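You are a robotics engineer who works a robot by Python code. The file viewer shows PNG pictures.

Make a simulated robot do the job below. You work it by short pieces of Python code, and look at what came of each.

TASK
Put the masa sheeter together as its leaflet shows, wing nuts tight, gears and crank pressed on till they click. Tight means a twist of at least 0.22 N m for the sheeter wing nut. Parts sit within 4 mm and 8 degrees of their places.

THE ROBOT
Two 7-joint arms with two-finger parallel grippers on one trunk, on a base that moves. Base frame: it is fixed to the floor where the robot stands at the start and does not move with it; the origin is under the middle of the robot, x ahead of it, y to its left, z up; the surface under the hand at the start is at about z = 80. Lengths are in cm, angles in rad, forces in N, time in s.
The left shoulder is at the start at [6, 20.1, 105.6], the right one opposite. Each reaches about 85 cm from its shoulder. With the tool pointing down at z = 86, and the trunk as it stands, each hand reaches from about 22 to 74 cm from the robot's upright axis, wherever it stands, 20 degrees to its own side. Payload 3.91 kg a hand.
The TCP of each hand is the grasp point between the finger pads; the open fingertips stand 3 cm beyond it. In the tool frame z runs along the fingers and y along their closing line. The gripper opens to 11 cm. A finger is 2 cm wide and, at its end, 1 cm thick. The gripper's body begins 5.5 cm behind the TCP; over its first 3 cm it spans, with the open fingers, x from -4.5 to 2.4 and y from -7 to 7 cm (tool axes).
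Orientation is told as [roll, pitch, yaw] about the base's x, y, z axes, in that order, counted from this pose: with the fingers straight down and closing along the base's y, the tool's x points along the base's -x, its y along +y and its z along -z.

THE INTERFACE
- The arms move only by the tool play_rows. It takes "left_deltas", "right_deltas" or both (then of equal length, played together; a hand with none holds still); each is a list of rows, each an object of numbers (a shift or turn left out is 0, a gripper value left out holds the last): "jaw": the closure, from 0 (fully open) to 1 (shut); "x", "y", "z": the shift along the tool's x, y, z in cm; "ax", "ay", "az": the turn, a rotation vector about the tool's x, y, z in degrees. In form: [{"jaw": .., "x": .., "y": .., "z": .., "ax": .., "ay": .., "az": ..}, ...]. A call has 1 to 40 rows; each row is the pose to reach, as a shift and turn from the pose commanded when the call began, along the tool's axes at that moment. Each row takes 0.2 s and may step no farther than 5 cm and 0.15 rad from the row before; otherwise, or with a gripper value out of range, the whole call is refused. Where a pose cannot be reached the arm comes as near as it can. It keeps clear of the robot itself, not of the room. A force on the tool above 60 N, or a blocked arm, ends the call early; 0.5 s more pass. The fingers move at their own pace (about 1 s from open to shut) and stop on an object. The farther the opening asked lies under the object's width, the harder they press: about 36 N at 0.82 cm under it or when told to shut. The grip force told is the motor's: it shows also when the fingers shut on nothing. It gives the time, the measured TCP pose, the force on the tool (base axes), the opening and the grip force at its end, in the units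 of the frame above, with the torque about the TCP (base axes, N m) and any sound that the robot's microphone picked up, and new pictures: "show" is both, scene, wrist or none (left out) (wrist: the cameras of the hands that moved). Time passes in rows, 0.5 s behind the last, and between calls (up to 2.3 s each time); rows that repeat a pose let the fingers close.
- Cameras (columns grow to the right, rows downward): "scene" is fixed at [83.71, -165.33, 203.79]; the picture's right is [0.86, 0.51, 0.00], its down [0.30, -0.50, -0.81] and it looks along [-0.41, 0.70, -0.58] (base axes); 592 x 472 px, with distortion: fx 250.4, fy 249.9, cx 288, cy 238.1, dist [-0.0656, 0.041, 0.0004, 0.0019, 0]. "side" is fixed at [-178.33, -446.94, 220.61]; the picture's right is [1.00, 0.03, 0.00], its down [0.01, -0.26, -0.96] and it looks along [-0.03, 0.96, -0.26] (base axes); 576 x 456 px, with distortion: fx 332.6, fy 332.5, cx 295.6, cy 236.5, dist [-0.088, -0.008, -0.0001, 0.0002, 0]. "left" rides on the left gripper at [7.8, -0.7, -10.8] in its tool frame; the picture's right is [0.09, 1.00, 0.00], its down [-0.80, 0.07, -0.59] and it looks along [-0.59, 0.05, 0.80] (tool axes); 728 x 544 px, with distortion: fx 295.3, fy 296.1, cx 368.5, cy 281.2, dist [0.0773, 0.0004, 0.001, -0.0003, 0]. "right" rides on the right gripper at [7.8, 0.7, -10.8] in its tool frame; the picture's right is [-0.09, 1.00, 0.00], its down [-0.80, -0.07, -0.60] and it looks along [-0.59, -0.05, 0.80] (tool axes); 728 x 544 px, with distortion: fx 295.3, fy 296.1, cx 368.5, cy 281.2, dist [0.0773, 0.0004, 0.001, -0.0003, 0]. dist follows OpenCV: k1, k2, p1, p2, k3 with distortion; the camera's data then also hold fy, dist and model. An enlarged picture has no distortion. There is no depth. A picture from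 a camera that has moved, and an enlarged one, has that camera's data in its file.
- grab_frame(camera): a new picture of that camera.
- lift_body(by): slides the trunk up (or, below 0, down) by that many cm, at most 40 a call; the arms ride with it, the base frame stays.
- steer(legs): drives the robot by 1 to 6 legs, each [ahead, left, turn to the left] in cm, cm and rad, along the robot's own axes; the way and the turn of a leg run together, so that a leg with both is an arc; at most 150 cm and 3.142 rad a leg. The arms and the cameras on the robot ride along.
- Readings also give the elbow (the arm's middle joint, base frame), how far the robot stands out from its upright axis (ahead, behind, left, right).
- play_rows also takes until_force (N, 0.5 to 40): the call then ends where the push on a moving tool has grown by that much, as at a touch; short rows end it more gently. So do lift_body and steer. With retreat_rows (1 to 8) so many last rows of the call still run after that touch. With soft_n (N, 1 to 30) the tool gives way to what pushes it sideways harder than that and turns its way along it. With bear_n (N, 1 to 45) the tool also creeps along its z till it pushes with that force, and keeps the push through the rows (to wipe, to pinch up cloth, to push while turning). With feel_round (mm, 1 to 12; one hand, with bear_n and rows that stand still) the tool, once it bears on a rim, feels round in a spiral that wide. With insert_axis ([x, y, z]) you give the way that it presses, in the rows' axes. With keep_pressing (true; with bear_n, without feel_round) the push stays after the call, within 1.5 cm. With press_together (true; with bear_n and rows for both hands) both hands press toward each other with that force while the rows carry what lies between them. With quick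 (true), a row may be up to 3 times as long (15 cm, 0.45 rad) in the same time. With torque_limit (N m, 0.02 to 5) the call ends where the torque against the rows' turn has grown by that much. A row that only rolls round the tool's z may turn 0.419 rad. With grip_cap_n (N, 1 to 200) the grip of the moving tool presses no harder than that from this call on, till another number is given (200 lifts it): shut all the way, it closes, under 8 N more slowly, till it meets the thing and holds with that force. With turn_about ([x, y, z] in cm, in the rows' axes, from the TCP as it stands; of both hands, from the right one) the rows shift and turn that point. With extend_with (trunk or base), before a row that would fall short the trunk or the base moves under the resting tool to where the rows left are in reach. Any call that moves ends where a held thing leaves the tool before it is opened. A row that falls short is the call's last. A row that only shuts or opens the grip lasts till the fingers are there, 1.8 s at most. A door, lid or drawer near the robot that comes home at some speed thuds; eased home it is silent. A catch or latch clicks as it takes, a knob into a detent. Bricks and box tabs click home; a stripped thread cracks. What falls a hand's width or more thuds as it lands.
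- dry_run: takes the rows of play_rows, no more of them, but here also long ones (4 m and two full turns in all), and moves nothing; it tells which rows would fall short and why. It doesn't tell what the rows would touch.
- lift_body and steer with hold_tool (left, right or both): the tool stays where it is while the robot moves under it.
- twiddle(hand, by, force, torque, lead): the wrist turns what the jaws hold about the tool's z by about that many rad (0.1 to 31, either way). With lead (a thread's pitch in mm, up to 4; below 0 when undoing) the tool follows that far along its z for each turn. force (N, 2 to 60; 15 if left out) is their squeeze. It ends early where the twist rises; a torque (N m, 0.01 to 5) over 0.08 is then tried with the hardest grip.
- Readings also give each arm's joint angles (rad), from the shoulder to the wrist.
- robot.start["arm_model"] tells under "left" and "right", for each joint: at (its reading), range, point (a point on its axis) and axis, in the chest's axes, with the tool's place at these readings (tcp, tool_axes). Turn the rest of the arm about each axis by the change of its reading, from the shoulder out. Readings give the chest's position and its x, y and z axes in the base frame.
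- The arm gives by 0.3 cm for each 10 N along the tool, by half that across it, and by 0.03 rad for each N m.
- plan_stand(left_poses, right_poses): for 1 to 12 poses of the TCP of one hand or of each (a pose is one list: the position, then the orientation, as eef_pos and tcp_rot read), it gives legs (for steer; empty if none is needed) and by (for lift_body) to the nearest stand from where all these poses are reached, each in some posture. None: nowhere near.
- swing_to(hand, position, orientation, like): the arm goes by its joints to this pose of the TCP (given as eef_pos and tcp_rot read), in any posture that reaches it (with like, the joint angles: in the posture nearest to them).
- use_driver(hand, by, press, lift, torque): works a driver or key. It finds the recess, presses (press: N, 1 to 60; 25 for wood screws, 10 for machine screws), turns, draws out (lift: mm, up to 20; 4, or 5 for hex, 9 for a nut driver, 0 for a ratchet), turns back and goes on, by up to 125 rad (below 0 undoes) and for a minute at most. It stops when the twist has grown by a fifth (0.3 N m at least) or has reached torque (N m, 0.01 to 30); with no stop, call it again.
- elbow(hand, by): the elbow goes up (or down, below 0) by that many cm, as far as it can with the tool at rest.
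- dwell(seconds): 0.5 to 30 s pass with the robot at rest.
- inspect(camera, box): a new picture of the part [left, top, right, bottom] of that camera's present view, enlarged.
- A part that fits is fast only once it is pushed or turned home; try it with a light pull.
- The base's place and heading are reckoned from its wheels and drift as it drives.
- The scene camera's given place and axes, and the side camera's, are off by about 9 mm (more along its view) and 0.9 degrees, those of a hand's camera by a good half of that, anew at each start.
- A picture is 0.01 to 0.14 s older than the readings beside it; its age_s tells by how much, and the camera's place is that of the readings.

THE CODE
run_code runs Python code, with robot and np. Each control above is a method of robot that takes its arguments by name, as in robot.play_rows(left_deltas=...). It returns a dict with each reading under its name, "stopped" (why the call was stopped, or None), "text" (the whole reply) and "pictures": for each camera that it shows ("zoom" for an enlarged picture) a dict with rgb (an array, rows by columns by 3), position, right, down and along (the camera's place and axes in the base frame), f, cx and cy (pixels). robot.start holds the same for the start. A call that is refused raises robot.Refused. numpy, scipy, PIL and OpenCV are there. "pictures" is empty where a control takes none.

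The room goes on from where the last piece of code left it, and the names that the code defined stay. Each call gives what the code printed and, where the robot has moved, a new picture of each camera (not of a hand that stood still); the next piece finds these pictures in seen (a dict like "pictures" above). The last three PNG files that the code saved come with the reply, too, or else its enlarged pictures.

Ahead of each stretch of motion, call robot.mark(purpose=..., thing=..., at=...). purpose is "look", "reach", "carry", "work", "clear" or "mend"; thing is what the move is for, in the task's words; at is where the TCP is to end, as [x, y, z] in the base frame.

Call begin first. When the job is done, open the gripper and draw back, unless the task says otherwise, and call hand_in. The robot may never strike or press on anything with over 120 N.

Request:
begin()

```text
The code runs in /workdir/runs/start0.
t: 0.0
left_eef_pos: [41.74, 29.69, 117.28]
left_tcp_rot: [-0.001, 0.003, 0.001]
left_force: [-0.3, -0.1, 0.2]
left_moment: [0.0, 0.01, -0.01]
left_gripper_width: 10.99
left_grasp_force: 0.1
left_joint angles: [-0.051, 0.133, 0.009, 1.436, -0.351, 1.593, 0.054]
left_elbow: [10.31, 31.39, 137.66]
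right_eef_pos: [37.1, -6.95, 118.9]
right_tcp_rot: [0.001, 0.002, 0.0]
right_force: [-0.3, -0.5, 0.3]
right_moment: [-0.02, -0.01, -0.03]
right_gripper_width: 11.0
right_grasp_force: 0.0
right_joint angles: [-0.688, 0.25, -0.035, 1.496, -0.267, 1.613, 0.67]
right_elbow: [12.49, -26.34, 138.34]
trunk travel left (down, up): [-50.0, 9.0]
robot x, y, heading: [0.03, -0.45, -0.0]
stands out: [46.3, 28.7, 37.7, 33.8]
chest position: [0.14, 0.0, 105.47]
chest axes: [[1.0, 0.0, -0.0014], [0.0, 1.0, -0.0005], [0.0014, 0.0005, 1.0]]
at 0 s; pictures: scene, right, left, side
```

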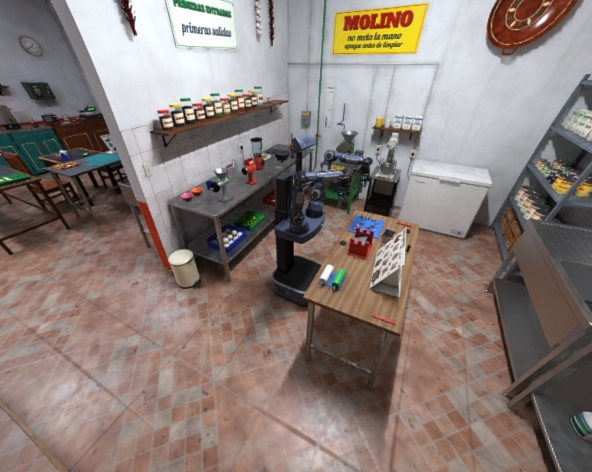

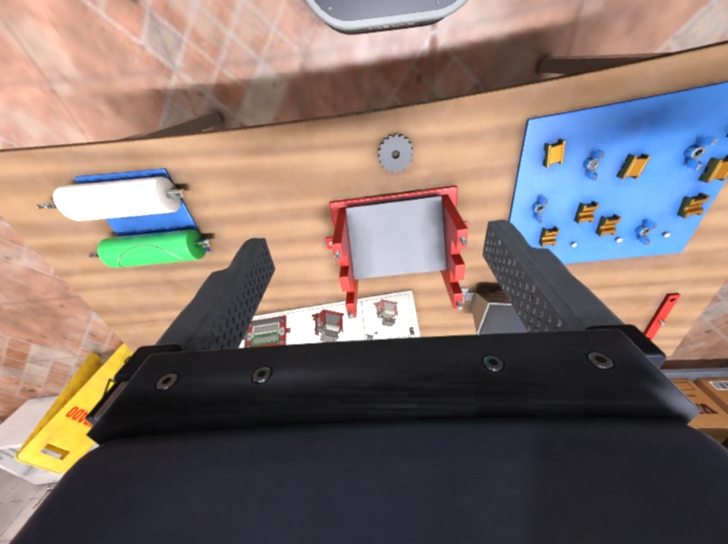

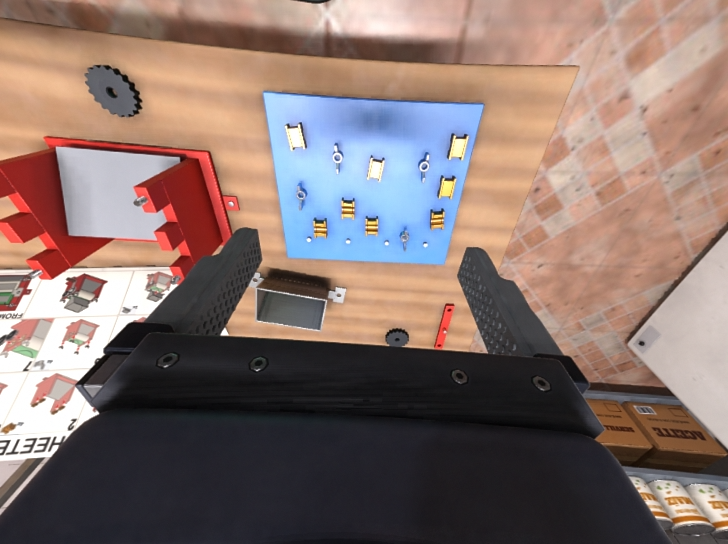

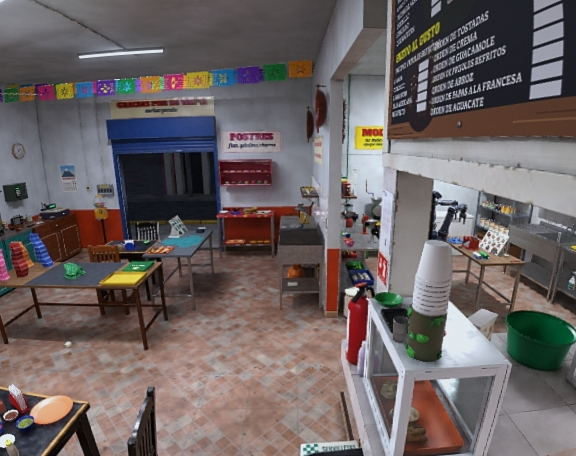

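```python
from PIL import Image
import os, json
def save(p,name):
    Image.fromarray(np.asarray(p['rgb']).astype(np.uint8)).save(name)
def insp(cam,box,name):
    r=robot.inspect(camera=cam,box=box)
    p=r['pictures']['zoom']
    save(p,name)
    return p
print(robot.start.keys())
print(robot.start['arm_model'])
for k,v in robot.start['pictures'].items():
    print(k,{a:b for a,b in v.items() if a!='rgb'})
z1=insp('scene',[300,200,440,340],'a.png')
z2=insp('left',[0,240,240,480],'b.png')
z3=insp('left',[240,70,500,360],'c.png')
print(z1['rgb'].shape,{a:b for a,b in z1.items() if a!='rgb'})
```

```text
dict_keys(['stopped', 'text', 't', 'left_eef_pos', 'left_tcp_rot', 'left_force', 'left_moment', 'left_gripper_width', 'left_grasp_force', 'left_joint angles', 'left_elbow', 'right_eef_pos', 'right_tcp_rot', 'right_force', 'right_moment', 'right_gripper_width', 'right_grasp_force', 'right_joint angles', 'right_elbow', 'trunk travel left (down, up)', 'robot x, y, heading', 'stands out', 'chest position', 'chest axes', 'pictures', 'arm_model'])
{'left': {'at': [-0.05061, 0.13195, 0.0089, 1.43588, -0.35064, 1.59366, 0.0548], 'range': [[-2.25147, 2.25147], [-1.46608, 2.05949], [-2.56563, 2.56563], [0.03491, 2.6529], [-2.86234, 2.86234], [-2.00713, 2.00713], [-3.00197, 3.00197]], 'point': [[5.88, 14.58, -15.08], [5.86, 20.09, 0.04], [7.17, 23.47, 9.51], [10.25, 31.36, 31.6], [20.22, 30.81, 31.85], [41.4, 29.65, 32.37], [41.41, 29.65, 25.37]], 'axis': [[-0.0013, 0.3425, 0.9395], [0.051, 0.9383, -0.342], [-0.1301, -0.3333, -0.9338], [0.0599, 0.9375, -0.3429], [-0.9982, 0.0547, -0.0245], [0.0548, 0.9985, 0.0005], [-0.0017, -0.0004, 1.0]], 'slides': [False, False, False, False, False, False, False], 'tcp': [41.43, 29.66, 11.87], 'tool_axes': [[-1.0, 0.0, -0.0017], [0.0, 1.0, 0.0005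], [0.0017, 0.0004, -1.0]]}, 'right': {'at': [-0.68714, 0.25011, -0.03438, 1.49505, -0.26773, 1.61268, 0.6709], 'range': [[-2.25147, 2.25147], [-1.46608, 2.05949], [-2.56563, 2.56563], [0.03491, 2.6529], [-2.86234, 2.86234], [-2.00713, 2.00713], [-3.00197, 3.00197]], 'point': [[5.88, -14.66, -15.09], [5.86, -20.19, 0.02], [7.78, -22.07, 9.8], [12.28, -26.45, 32.61], [20.09, -20.25, 33.05], [36.7, -7.07, 33.97], [36.71, -7.07, 26.97]], 'axis': [[0.0013, 0.3433, -0.9392], [-0.6347, 0.7261, 0.2645], [0.19, -0.1852, 0.9642], [-0.6086, 0.7484, 0.2637], [0.7826, 0.621, 0.0436], [-0.6216, 0.7833, -0.0007], [0.0017, 0.0005, -1.0]], 'slides': [False, False, False, False, False, False, False], 'tcp': [36.73, -7.06, 13.47], 'tool_axes': [[-1.0, 0.0001, -0.0017], [0.0001, 1.0, 0.0005], [0.0017, 0.0005, -1.0]]}}
scene {'position': array([  83.71, -165.33,  203.79]), 'right': array([0.8602, 0.5099, 0.    ]), 'down': array([ 0.2976, -0.5021, -0.812 ]), 'along': array([-0.414 ,  0.6985, -0.5837]), 'f': 250.4, 'cx': 288.0, 'cy': 238.1, 'fy': 249.9, 'dist': array([-0.0656,  0.041 ,  0.0004,  0.0019,  0.    ]), 'model': 'radial', 'age_s': 0.059}
right {'position': array([ 29.44,  -6.44, 129.73]), 'right': array([ 8.90e-02,  9.96e-01, -4.00e-04]), 'down': array([ 0.8009, -0.0713,  0.5946]), 'along': array([ 0.5922, -0.0533, -0.804 ]), 'f': 295.3, 'cx': 368.5, 'cy': 281.2, 'fy': 296.1, 'dist': array([ 0.0773,  0.0004,  0.001 , -0.0003,  0.    ]), 'model': 'radial', 'age_s': 0.025}
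left {'position': array([ 33.89,  28.99, 128.18]), 'right': array([-0.0887,  0.996 , -0.0023]), 'down': array([0.8018, 0.0727, 0.5931]), 'along': array([ 0.5909,  0.0508, -0.8051]), 'f': 295.3, 'cx': 368.5, 'cy': 281.2, 'fy': 296.1, 'dist': array([ 0.0773,  0.0004,  0.001 , -0.0003,  0.    ]), 'model': 'radial', 'age_s': 0.051}
side {'position': array([-178.33, -446.94,  220.61]), 'right': array([0.9996, 0.0289, 0.    ]), 'down': array([ 0.0076, -0.2629, -0.9648]), 'along': array([-0.0279,  0.9644, -0.263 ]), 'f': 332.6, 'cx': 295.6, 'cy': 236.5, 'fy': 332.5, 'dist': array([-0.088 , -0.008 , -0.0001,  0.0002,  0.    ]), 'model': 'radial', 'age_s': 0.061}
(476, 592, 3) {'position': array([  83.71, -165.33,  203.79]), 'right': array([0.8602, 0.5099, 0.    ]), 'down': array([ 0.2976, -0.5021, -0.812 ]), 'along': array([-0.414 ,  0.6985, -0.5837]), 'f': 832.9, 'cx': 18.1, 'cy': 129.4, 'age_s': 0.059}
at 0 s; pictures: a.png, b.png, c.png
```

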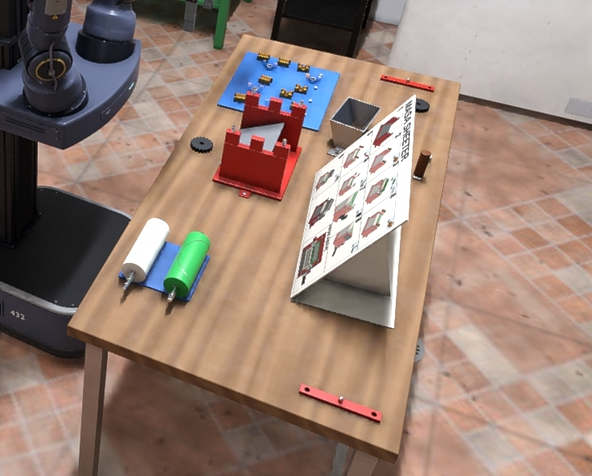

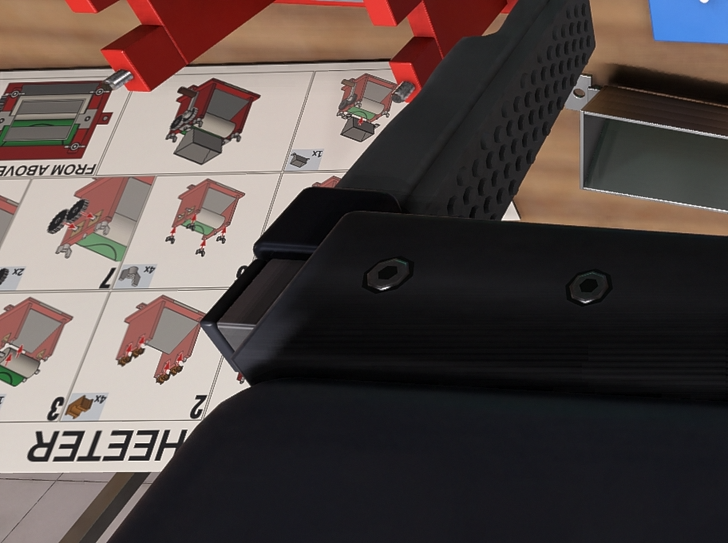

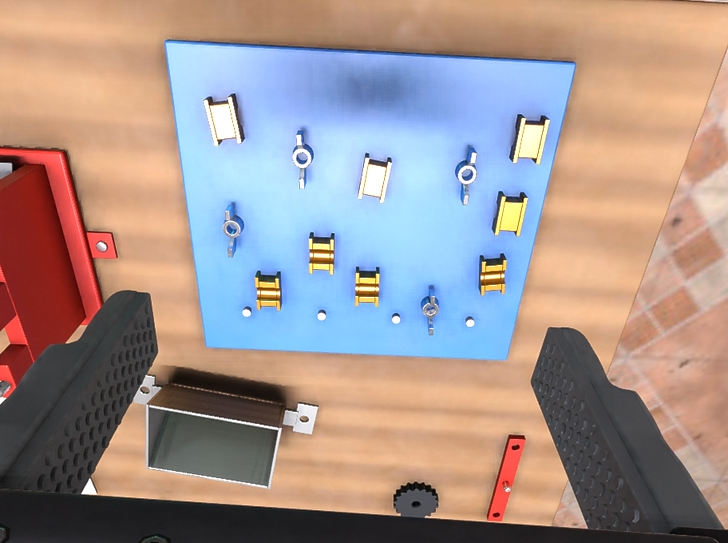

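```python
z1=insp('scene',[360,225,420,305],'a.png')
z2=insp('right',[220,270,440,360],'b.png')
z3=insp('right',[300,120,500,330],'c.png')
print(z1['f'],z2['f'],z3['f'])
```

```text
1464.6 991.3 778.2
at 0 s; pictures: a.png, b.png, c.png
```

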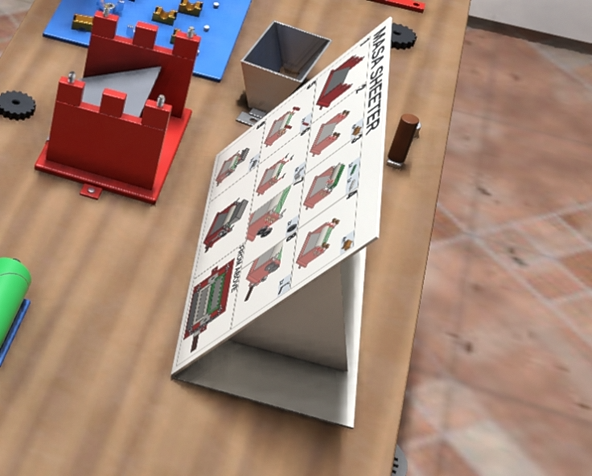

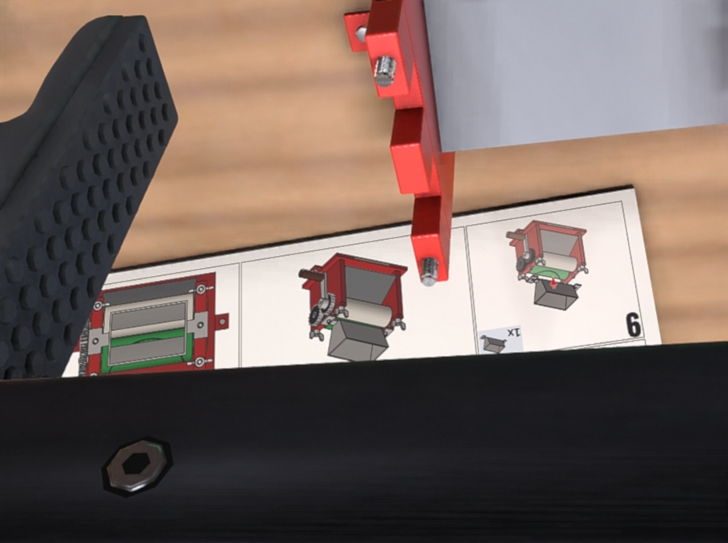

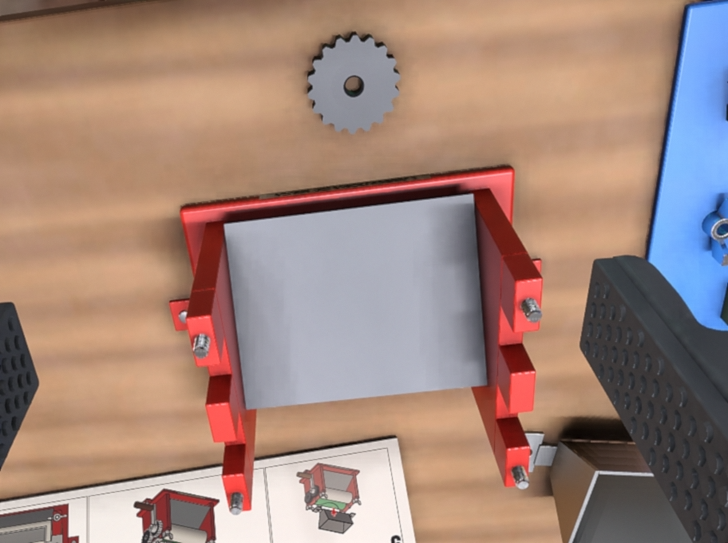

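```python
import cv2
from scipy.spatial.transform import Rotation as Rot
np.set_printoptions(precision=2,suppress=True,linewidth=160)
def ray(p,u,v):
    f=p['f']; fy=p.get('fy',f)
    if 'dist' in p and p['dist'] is not None:
        K=np.array([[f,0,p['cx']],[0,fy,p['cy']],[0,0,1.]])
        xy=cv2.undistortPointsIter(np.array([[[u,v]]],float),K,np.array(p['dist'],float),None,None,(cv2.TERM_CRITERIA_COUNT|cv2.TERM_CRITERIA_EPS,50,1e-9))[0,0]
    else:
        xy=np.array([(u-p['cx'])/f,(v-p['cy'])/fy])
    d=np.array(p['right'])*xy[0]+np.array(p['down'])*xy[1]+np.array(p['along'])
    return np.array(p['position'],float),d/np.linalg.norm(d)
def onz(p,u,v,z):
    o,d=ray(p,u,v); return o+d*(z-o[2])/d[2]
def proj(p,X):
    X=np.atleast_2d(np.array(X,float))-np.array(p['position'])
    c=np.stack([X@np.array(p['right']),X@np.array(p['down']),X@np.array(p['along'])],1)
    f=p['f']; fy=p.get('fy',f)
    K=np.array([[f,0,p['cx']],[0,fy,p['cy']],[0,0,1.]])
    d=np.array(p['dist'],float) if 'dist' in p else np.zeros(5)
    return cv2.projectPoints(c,np.zeros(3),np.zeros(3),K,d)[0][:,0,:]
def tri(*obs):
    A=np.zeros((3,3));b=np.zeros(3);rs=[]
    for p,u,v in obs:
        o,d=ray(p,u,v); M=np.eye(3)-np.outer(d,d); A+=M;b+=M@o;rs.append((o,M))
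    X=np.linalg.solve(A,b)
    return X,np.array([np.linalg.norm(M@(X-o)) for o,M in rs])
S0=robot.start['pictures']
print('gear',tri((S0['right'],395.5,155),(S0['left'],112,92)))
print('stud near-left',tri((S0['right'],464,241),(S0['left'],136,203)))
print('mat',tri((S0['right'],527,119),(S0['left'],263,92)))
sc=insp('scene',[300,200,440,340],'a.png')
for n,uv in dict(leafBL=(291,298),leafBR=(316,170),back=(394,326),gear1=(202,144),gear2=(420,104),bar1=(341,402),bar2=(407,83),crank=(418,177),hop=(345,148),white=(146,252),green=(188,265),tabc1=(68,330),tabc2=(398,462),tabc3=(460,82),tabc4=(246,35)).items():
    print(n,onz(sc,*uv,80.3))
for n,uv in dict(leafc=(412,290)).items(): print(n,onz(S0['right'],*uv,80.3))
for z in (98,100,102,104): print(z,onz(sc,409,220,z),onz(sc,416,95,z))
```

```text
gear (array([41.51, -3.37, 81.18]), array([0.05, 0.05]))
stud near-left (array([49.53,  4.31, 95.25]), array([0.08, 0.08]))
mat (array([38.97, 15.36, 80.81]), array([0.07, 0.07]))
leafBL [ 71.84 -39.22  80.3 ]
leafBR [65.52  4.35 80.3 ]
back [ 90.79 -36.31  80.3 ]
gear1 [38.51  0.36 80.3 ]
gear2 [81.94 46.74 80.3 ]
bar1 [ 86.16 -58.94  80.3 ]
bar2 [77.07 55.88 80.3 ]
crank [86.85 13.92 80.3 ]
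hop [69.4  16.76 80.3 ]
white [ 41.9 -41.9  80.3]
green [ 50.92 -41.    80.3 ]
tabc1 [ 37.63 -68.96  80.3 ]
tabc2 [ 96.93 -65.97  80.3 ]
tabc3 [89.56 63.87 80.3 ]
tabc4 [30.37 59.44 80.3 ]
leafc [68.98 -0.72 80.3 ]
98 [ 87.19 -26.3   98.  ] [80.76 19.81 98.  ]
100 [ 87.12 -28.93 100.  ] [ 80.81  16.31 100.  ]
102 [ 87.06 -31.56 102.  ] [ 80.87  12.81 102.  ]
104 [ 86.99 -34.18 104.  ] [ 80.93   9.31 104.  ]
at 0 s; pictures: a.png
```

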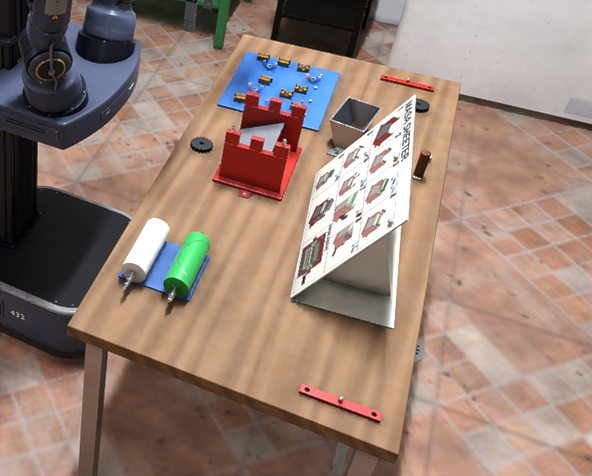

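```python
R0=np.diag([-1.,1,-1])
def rpy2R(r): return Rot.from_euler('xyz',r).as_matrix()@R0
def R2rpy(R): return Rot.from_matrix(R@R0.T).as_euler('xyz')
def Rd(roll=0,pitch=0,yaw=0): return rpy2R(np.radians([roll,pitch,yaw]))
last=robot.start
def pose(h,r=None):
    r=r or last
    return np.array(r[h+'_eef_pos'],float),rpy2R(r[h+'_tcp_rot'])
def rep(r,hs=('left','right')):
    print('t',r['t'],'stopped:',r['stopped'])
    for h in hs:
        if h+'_eef_pos' in r:
            print(' ',h,np.array(r[h+'_eef_pos']),'rpy',np.degrees(r[h+'_tcp_rot']),'F',r[h+'_force'],'M',r[h+'_moment'],'w',r[h+'_gripper_width'],'g',r[h+'_grasp_force'],'q',np.array(r[h+'_joint angles']))
    for l in r['text'].split('\n'):
        k=l.split(':')[0]
        if not (k.startswith('left_') or k.startswith('right_') or k in('t','chest axes','stands out','chest position','robot x, y, heading','trunk travel left (down, up)')): print('  |',l)
def jaw(w): return float(np.clip(1-w/11.,0,1))
def path(p0,Ra,wps,v=3.0,w=0.12,ease=True,n=None,rnd=0.0):
    # wps: list of (pos,R[,width]); returns list of (pos,R,width)
    P=[np.array(p0,float)];RR=[Ra];W=[None]
    for x in wps:
        P.append(np.array(x[0],float) if x[0] is not None else P[-1]);RR.append(x[1] if x[1] is not None else RR[-1]);W.append(x[2] if len(x)>2 else None)
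    L=[max(np.linalg.norm(P[i+1]-P[i])/v,Rot.from_matrix(RR[i].T@RR[i+1]).magnitude()/w,1e-3) for i in range(len(wps))]
    C=np.concatenate([[0],np.cumsum(L)]);T=C[-1]
    if n is None: n=int(np.ceil(T+(2 if ease and T>2 else 0)))
    n=max(n,1)
    sp=np.ones(n)
    if ease and n>4: sp[0]=.4;sp[1]=.8;sp[-1]=.3;sp[-2]=.65
    s=np.cumsum(sp)/sp.sum()*T
    def at(x):
        x=min(max(x,0),T)
        i=min(np.searchsorted(C,x,side='left')-1,len(L)-1);i=max(i,0);a=(x-C[i])/L[i]
        return P[i]+(P[i+1]-P[i])*a,RR[i]@Rot.from_rotvec(Rot.from_matrix(RR[i].T@RR[i+1]).as_rotvec()*a).as_matrix(),W[i+1]
    out=[]
    for x in s:
        p,R,wd=at(x)
        rr=min(rnd,x,T-x)
        if rr>0: p=np.mean([at(x+d)[0] for d in np.linspace(-rr,rr,7)],0)
        out.append((p,R,wd))
    return out
def torows(p0,Ra,pts):
    rows=[]
    for p,R,wd in pts:
        d=Ra.T@(p-p0);a=np.degrees(Rot.from_matrix(Ra.T@R).as_rotvec())
        row=dict(x=float(d[0]),y=float(d[1]),z=float(d[2]),ax=float(a[0]),ay=float(a[1]),az=float(a[2]))
        if wd is not None: row['jaw']=jaw(wd)
        rows.append(row)
    return rows
def play(quiet=False,**kw):
    global last
    r=robot.play_rows(**kw); last=r
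    if not quiet: rep(r,[h for h in('left','right') if h+'_deltas' in kw])
    return r
def go(h,wps,v=3.0,w=0.11,dry=False,ease=True,rnd=0.0,hold=0,n=None,**kw):
    p0,Ra=pose(h)
    pts=path(p0,Ra,wps,v,w,ease,n=n,rnd=rnd); pts+= [pts[-1]]*hold
    rows=torows(p0,Ra,pts)
    if dry:
        r=robot.dry_run(**{h+'_deltas':rows}); print(len(rows),r['text']); return r
    return play(**{h+'_deltas':rows},**kw)
robot.mark(purpose='look',thing='leaflet',at=[52,-16,116])
go('right',[([52,-16,116],Rd(0,-32,0))])
```

```text
t 2.6 stopped: None
  right [ 51.79 -15.96 116.13] rpy [ -0.17 -31.86   0.23] F [-0.6, -0.8, -0.1] M [-0.01, 0.01, 0.0] w 11.0 g 0.1 q [-0.5   0.22 -0.15  1.62 -0.56  0.93  0.51]
  | right joints allow a turn about the tool's z of: [2.618, -3.665]
at 3 s; pictures: scene, right, side
```

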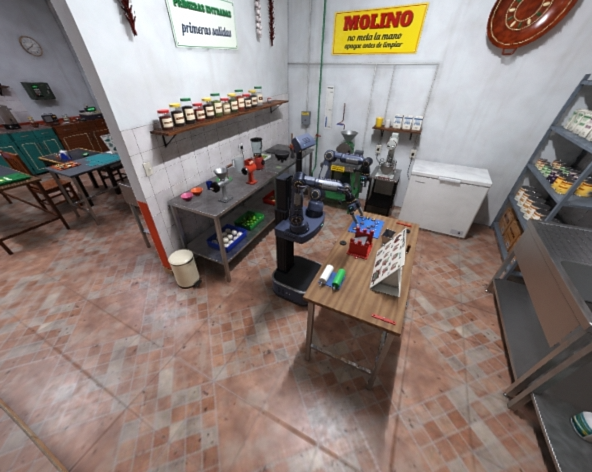

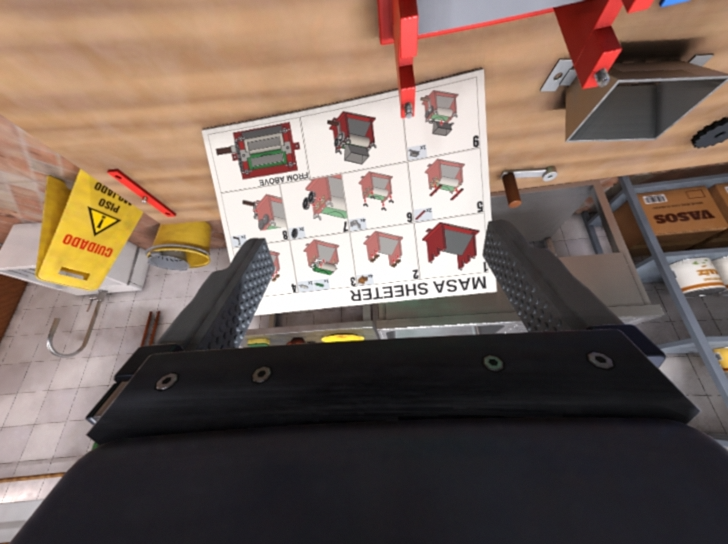

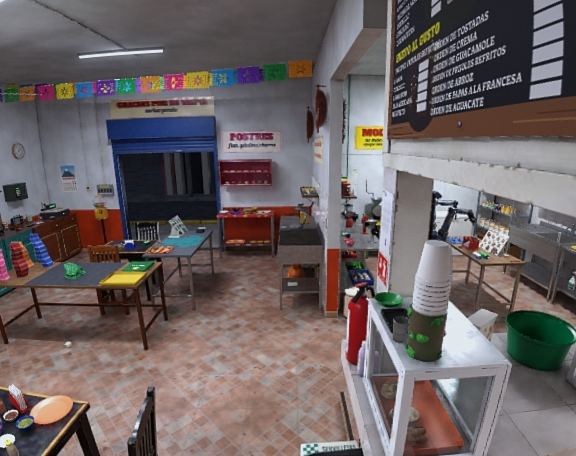

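```python
S1=dict(seen)
def insr(cam,box,name,sc=1.5,rot=True):
    r=robot.inspect(camera=cam,box=box); p=r['pictures']['zoom']
    im=Image.fromarray(np.asarray(p['rgb']).astype(np.uint8))
    if rot: im=im.rotate(180)
    if sc!=1: im=im.resize((int(im.width*sc),int(im.height*sc)),Image.LANCZOS)
    im.save(name); return p
a=insr('right',[195,60,510,320],'a.png')
a=insr('right',[352,205,492,300],'b.png')
a=insr('right',[255,215,375,305],'c.png')
```

```text
at 3 s; pictures: a.png, b.png, c.png
```

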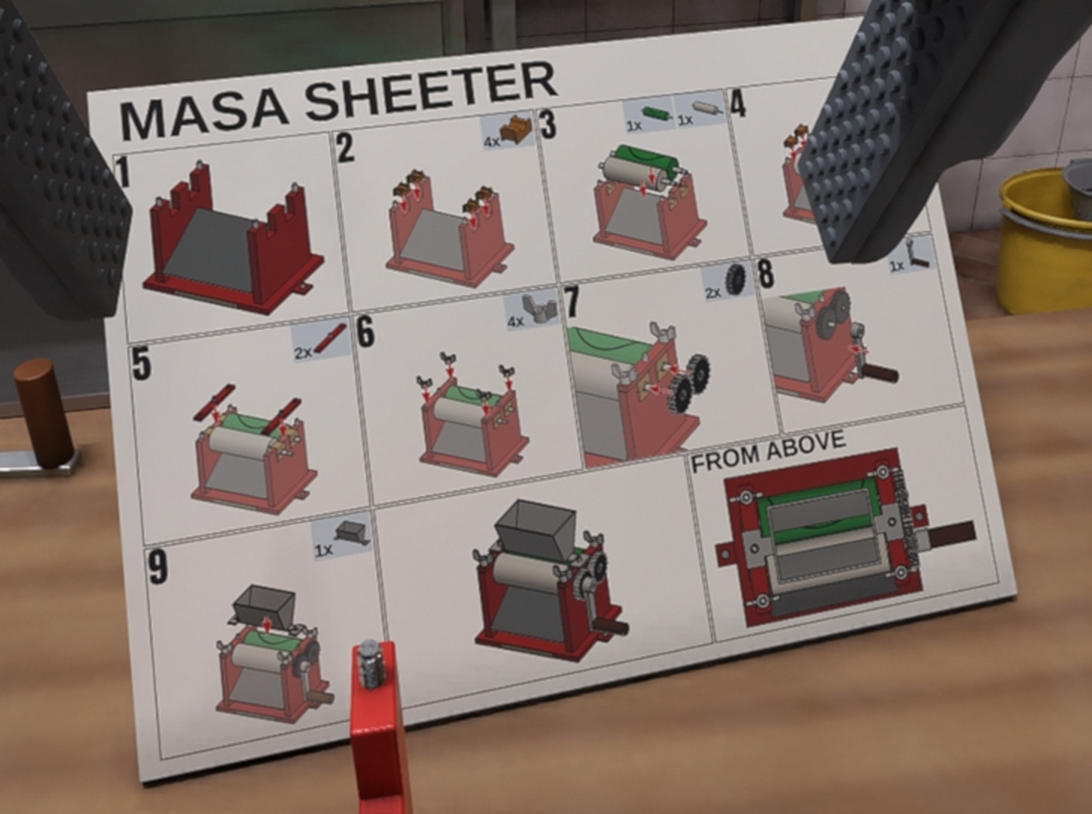

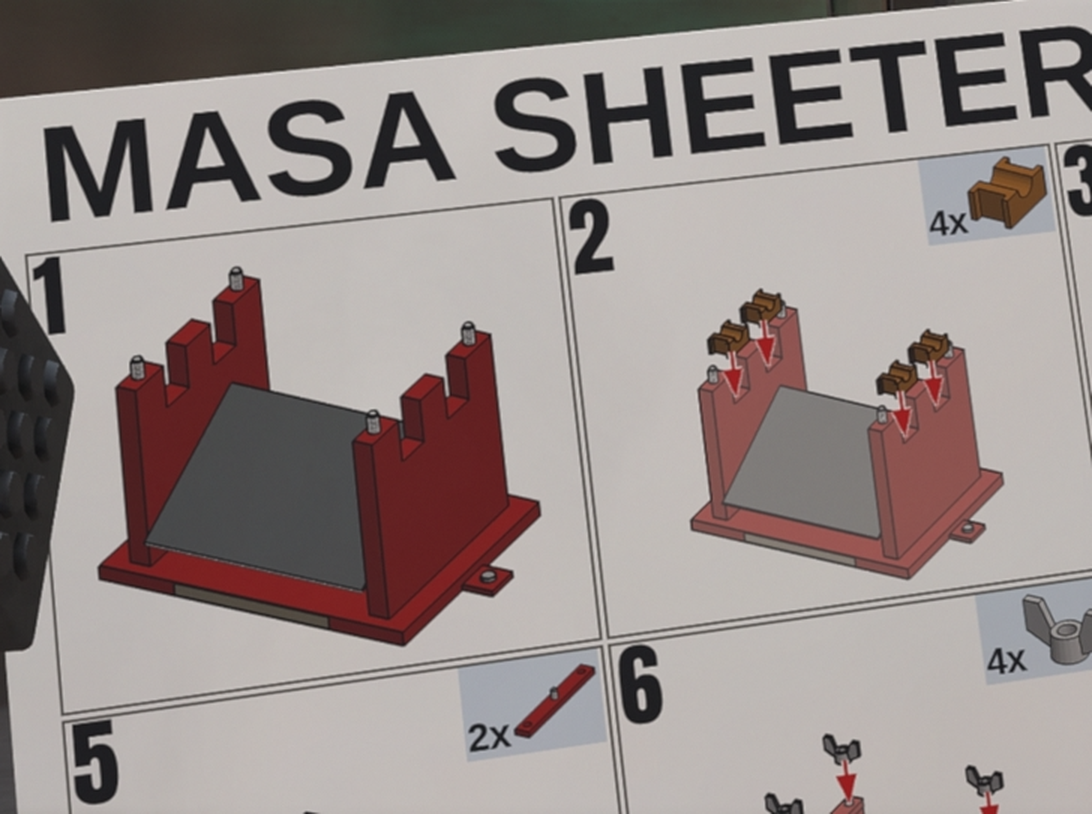

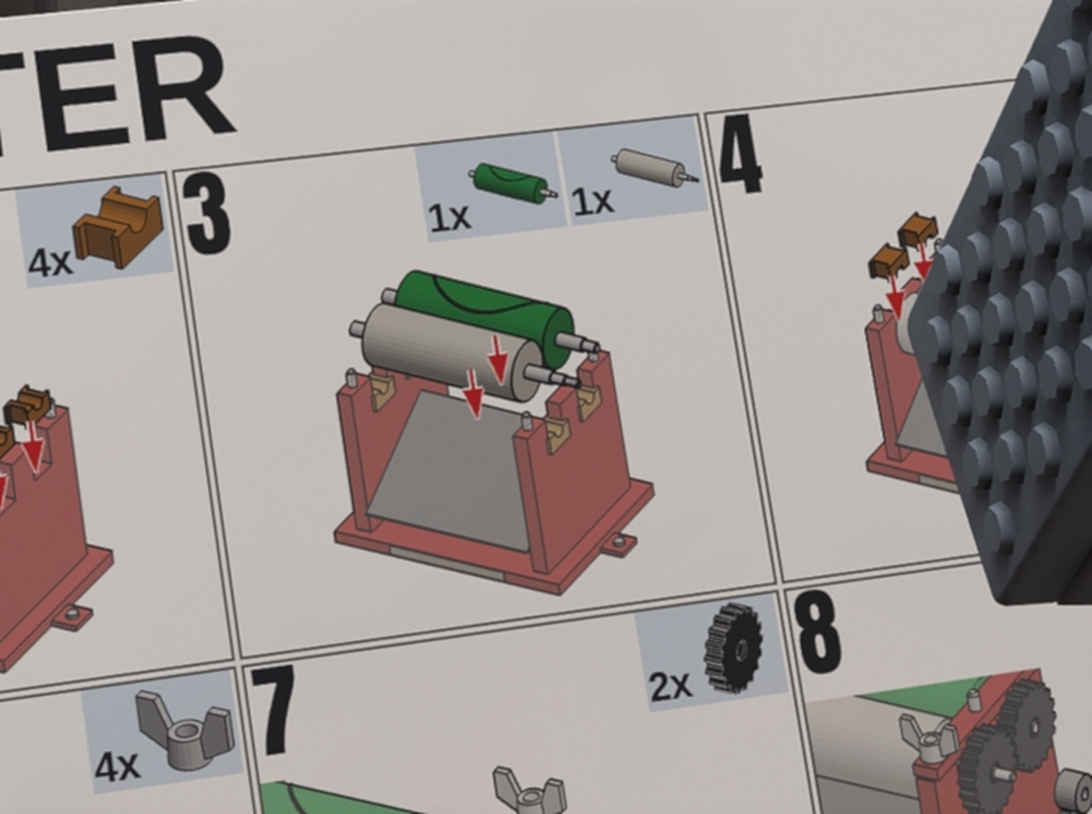

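```python
a=insr('right',[355,150,490,235],'a.png')
a=insr('right',[230,165,360,255],'b.png')
a=insr('right',[205,105,325,195],'c.png')
```

```text
at 3 s; pictures: a.png, b.png, c.png
```

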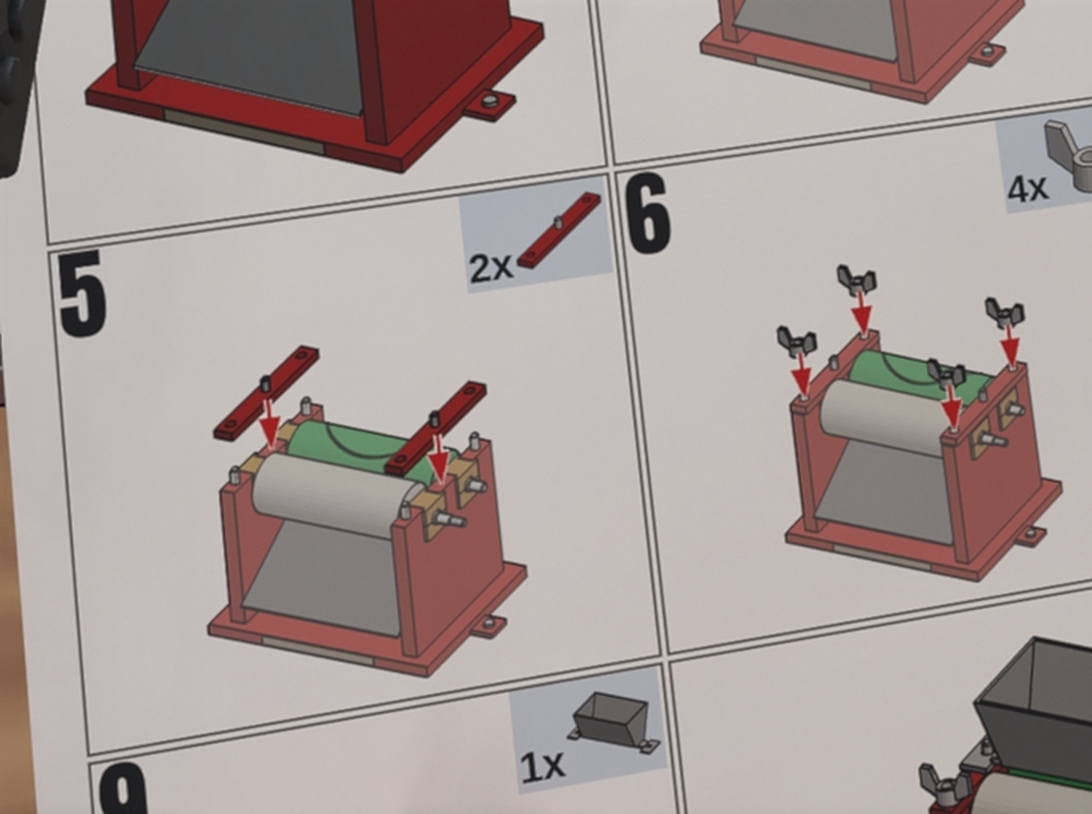

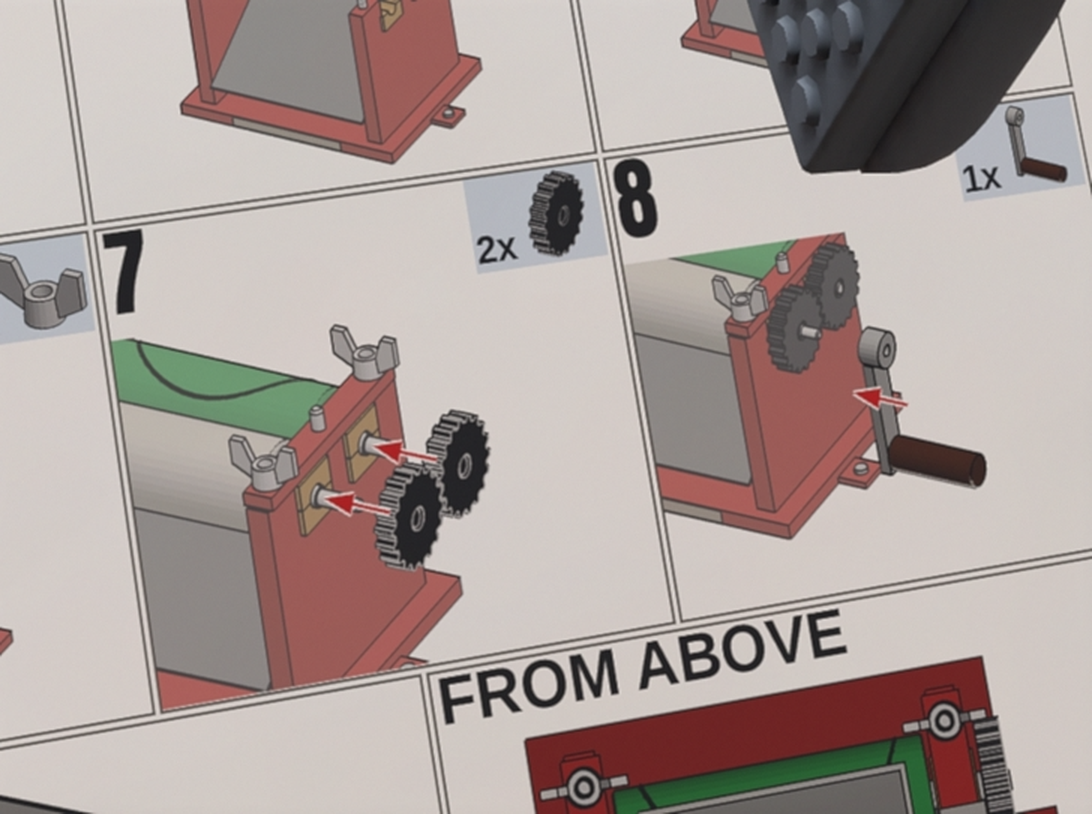

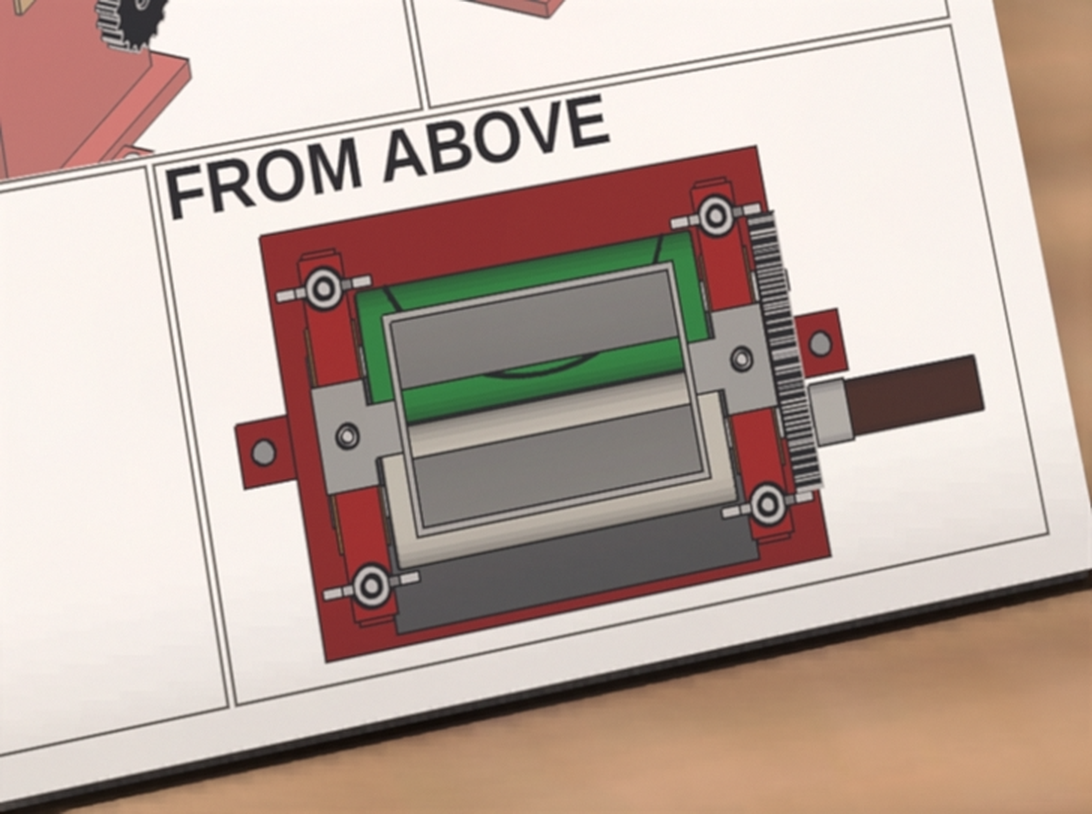

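```python
a=insr('right',[310,95,410,175],'a.png')
a=insr('right',[480,140,600,230],'b.png')
a=insr('right',[520,20,728,170],'c.png')
```

```text
at 3 s; pictures: a.png, b.png, c.png
```

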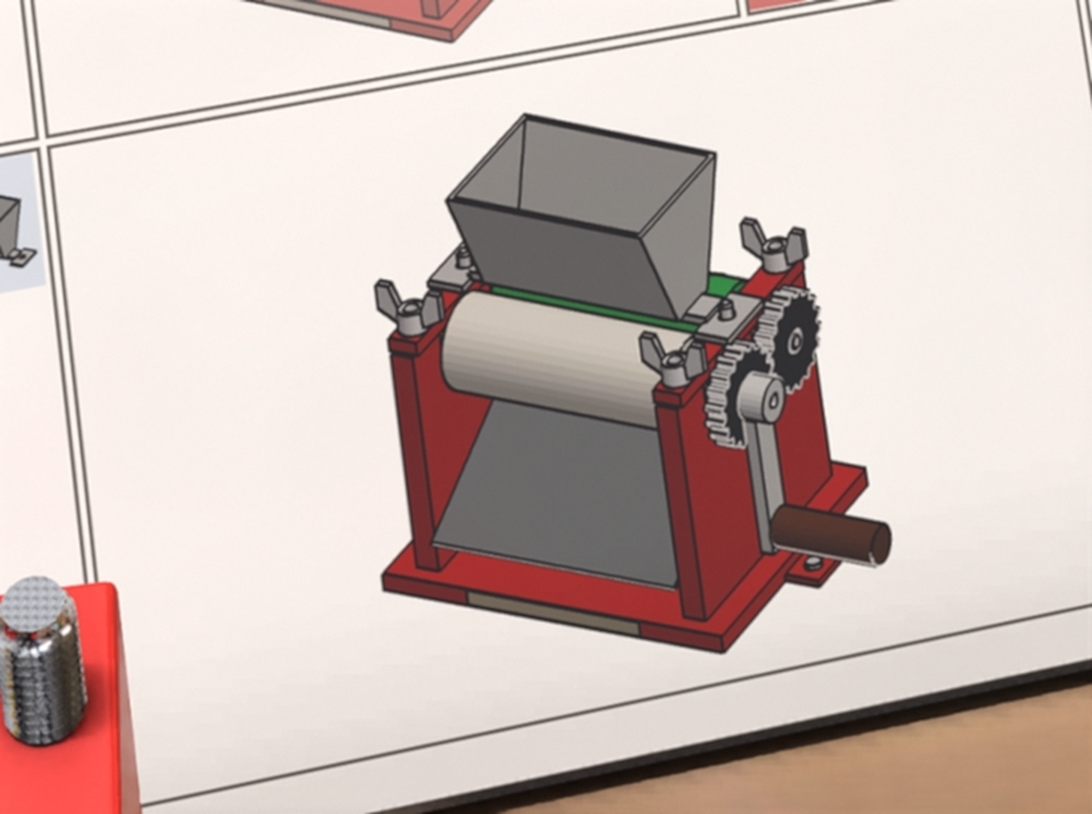

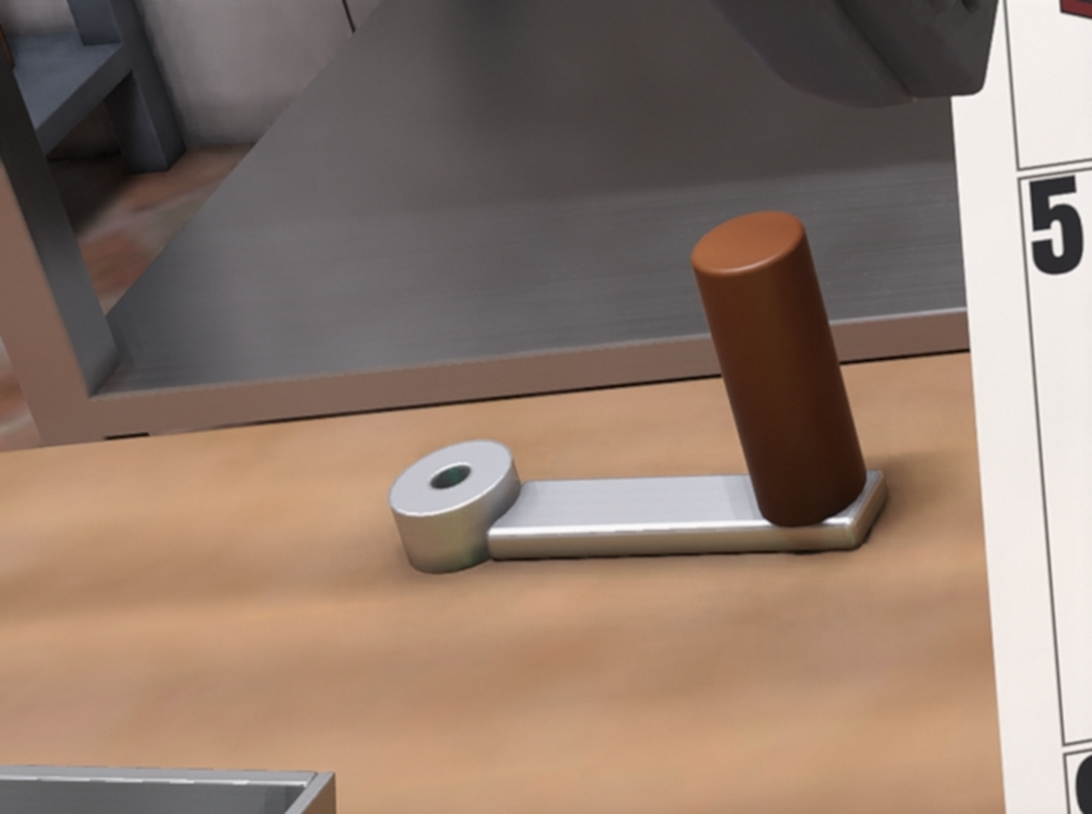

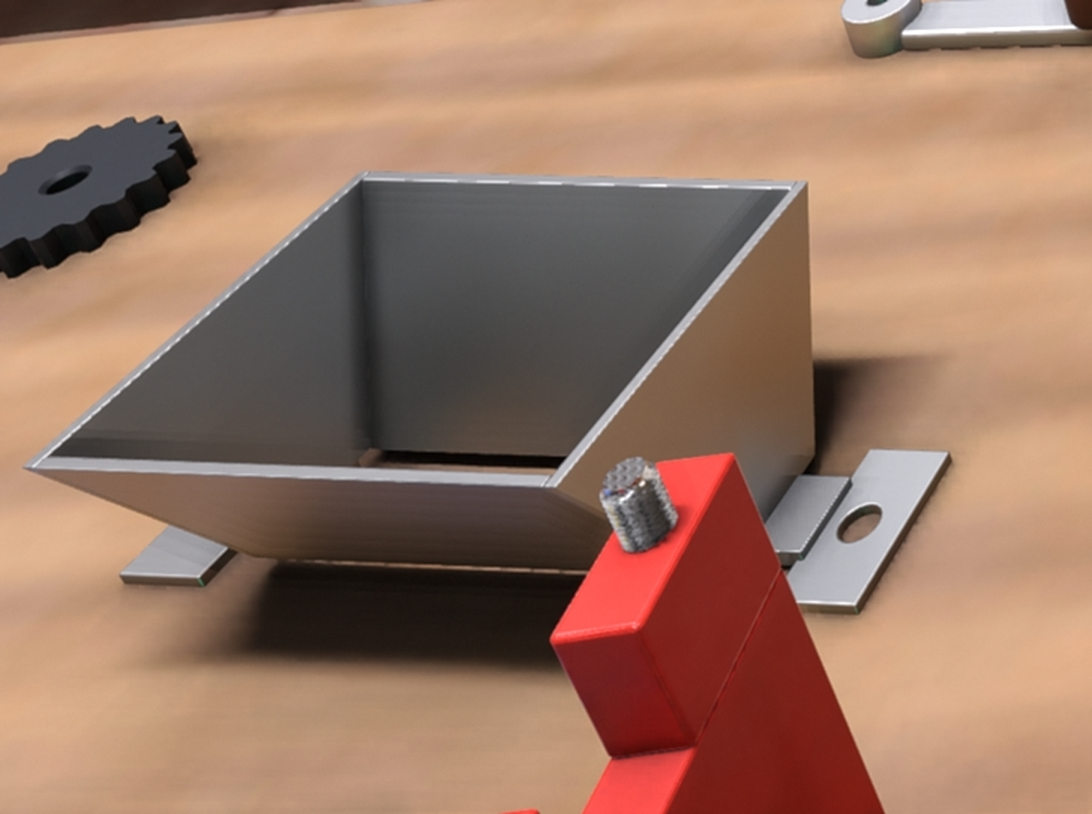

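```python
La=insr('left',[275,105,395,195],'a.png',rot=False)
Lb=insr('left',[285,175,405,265],'b.png',rot=False)
Lc=insr('left',[370,125,490,260],'c.png',rot=False)
```

```text
at 3 s; pictures: a.png, b.png, c.png
```

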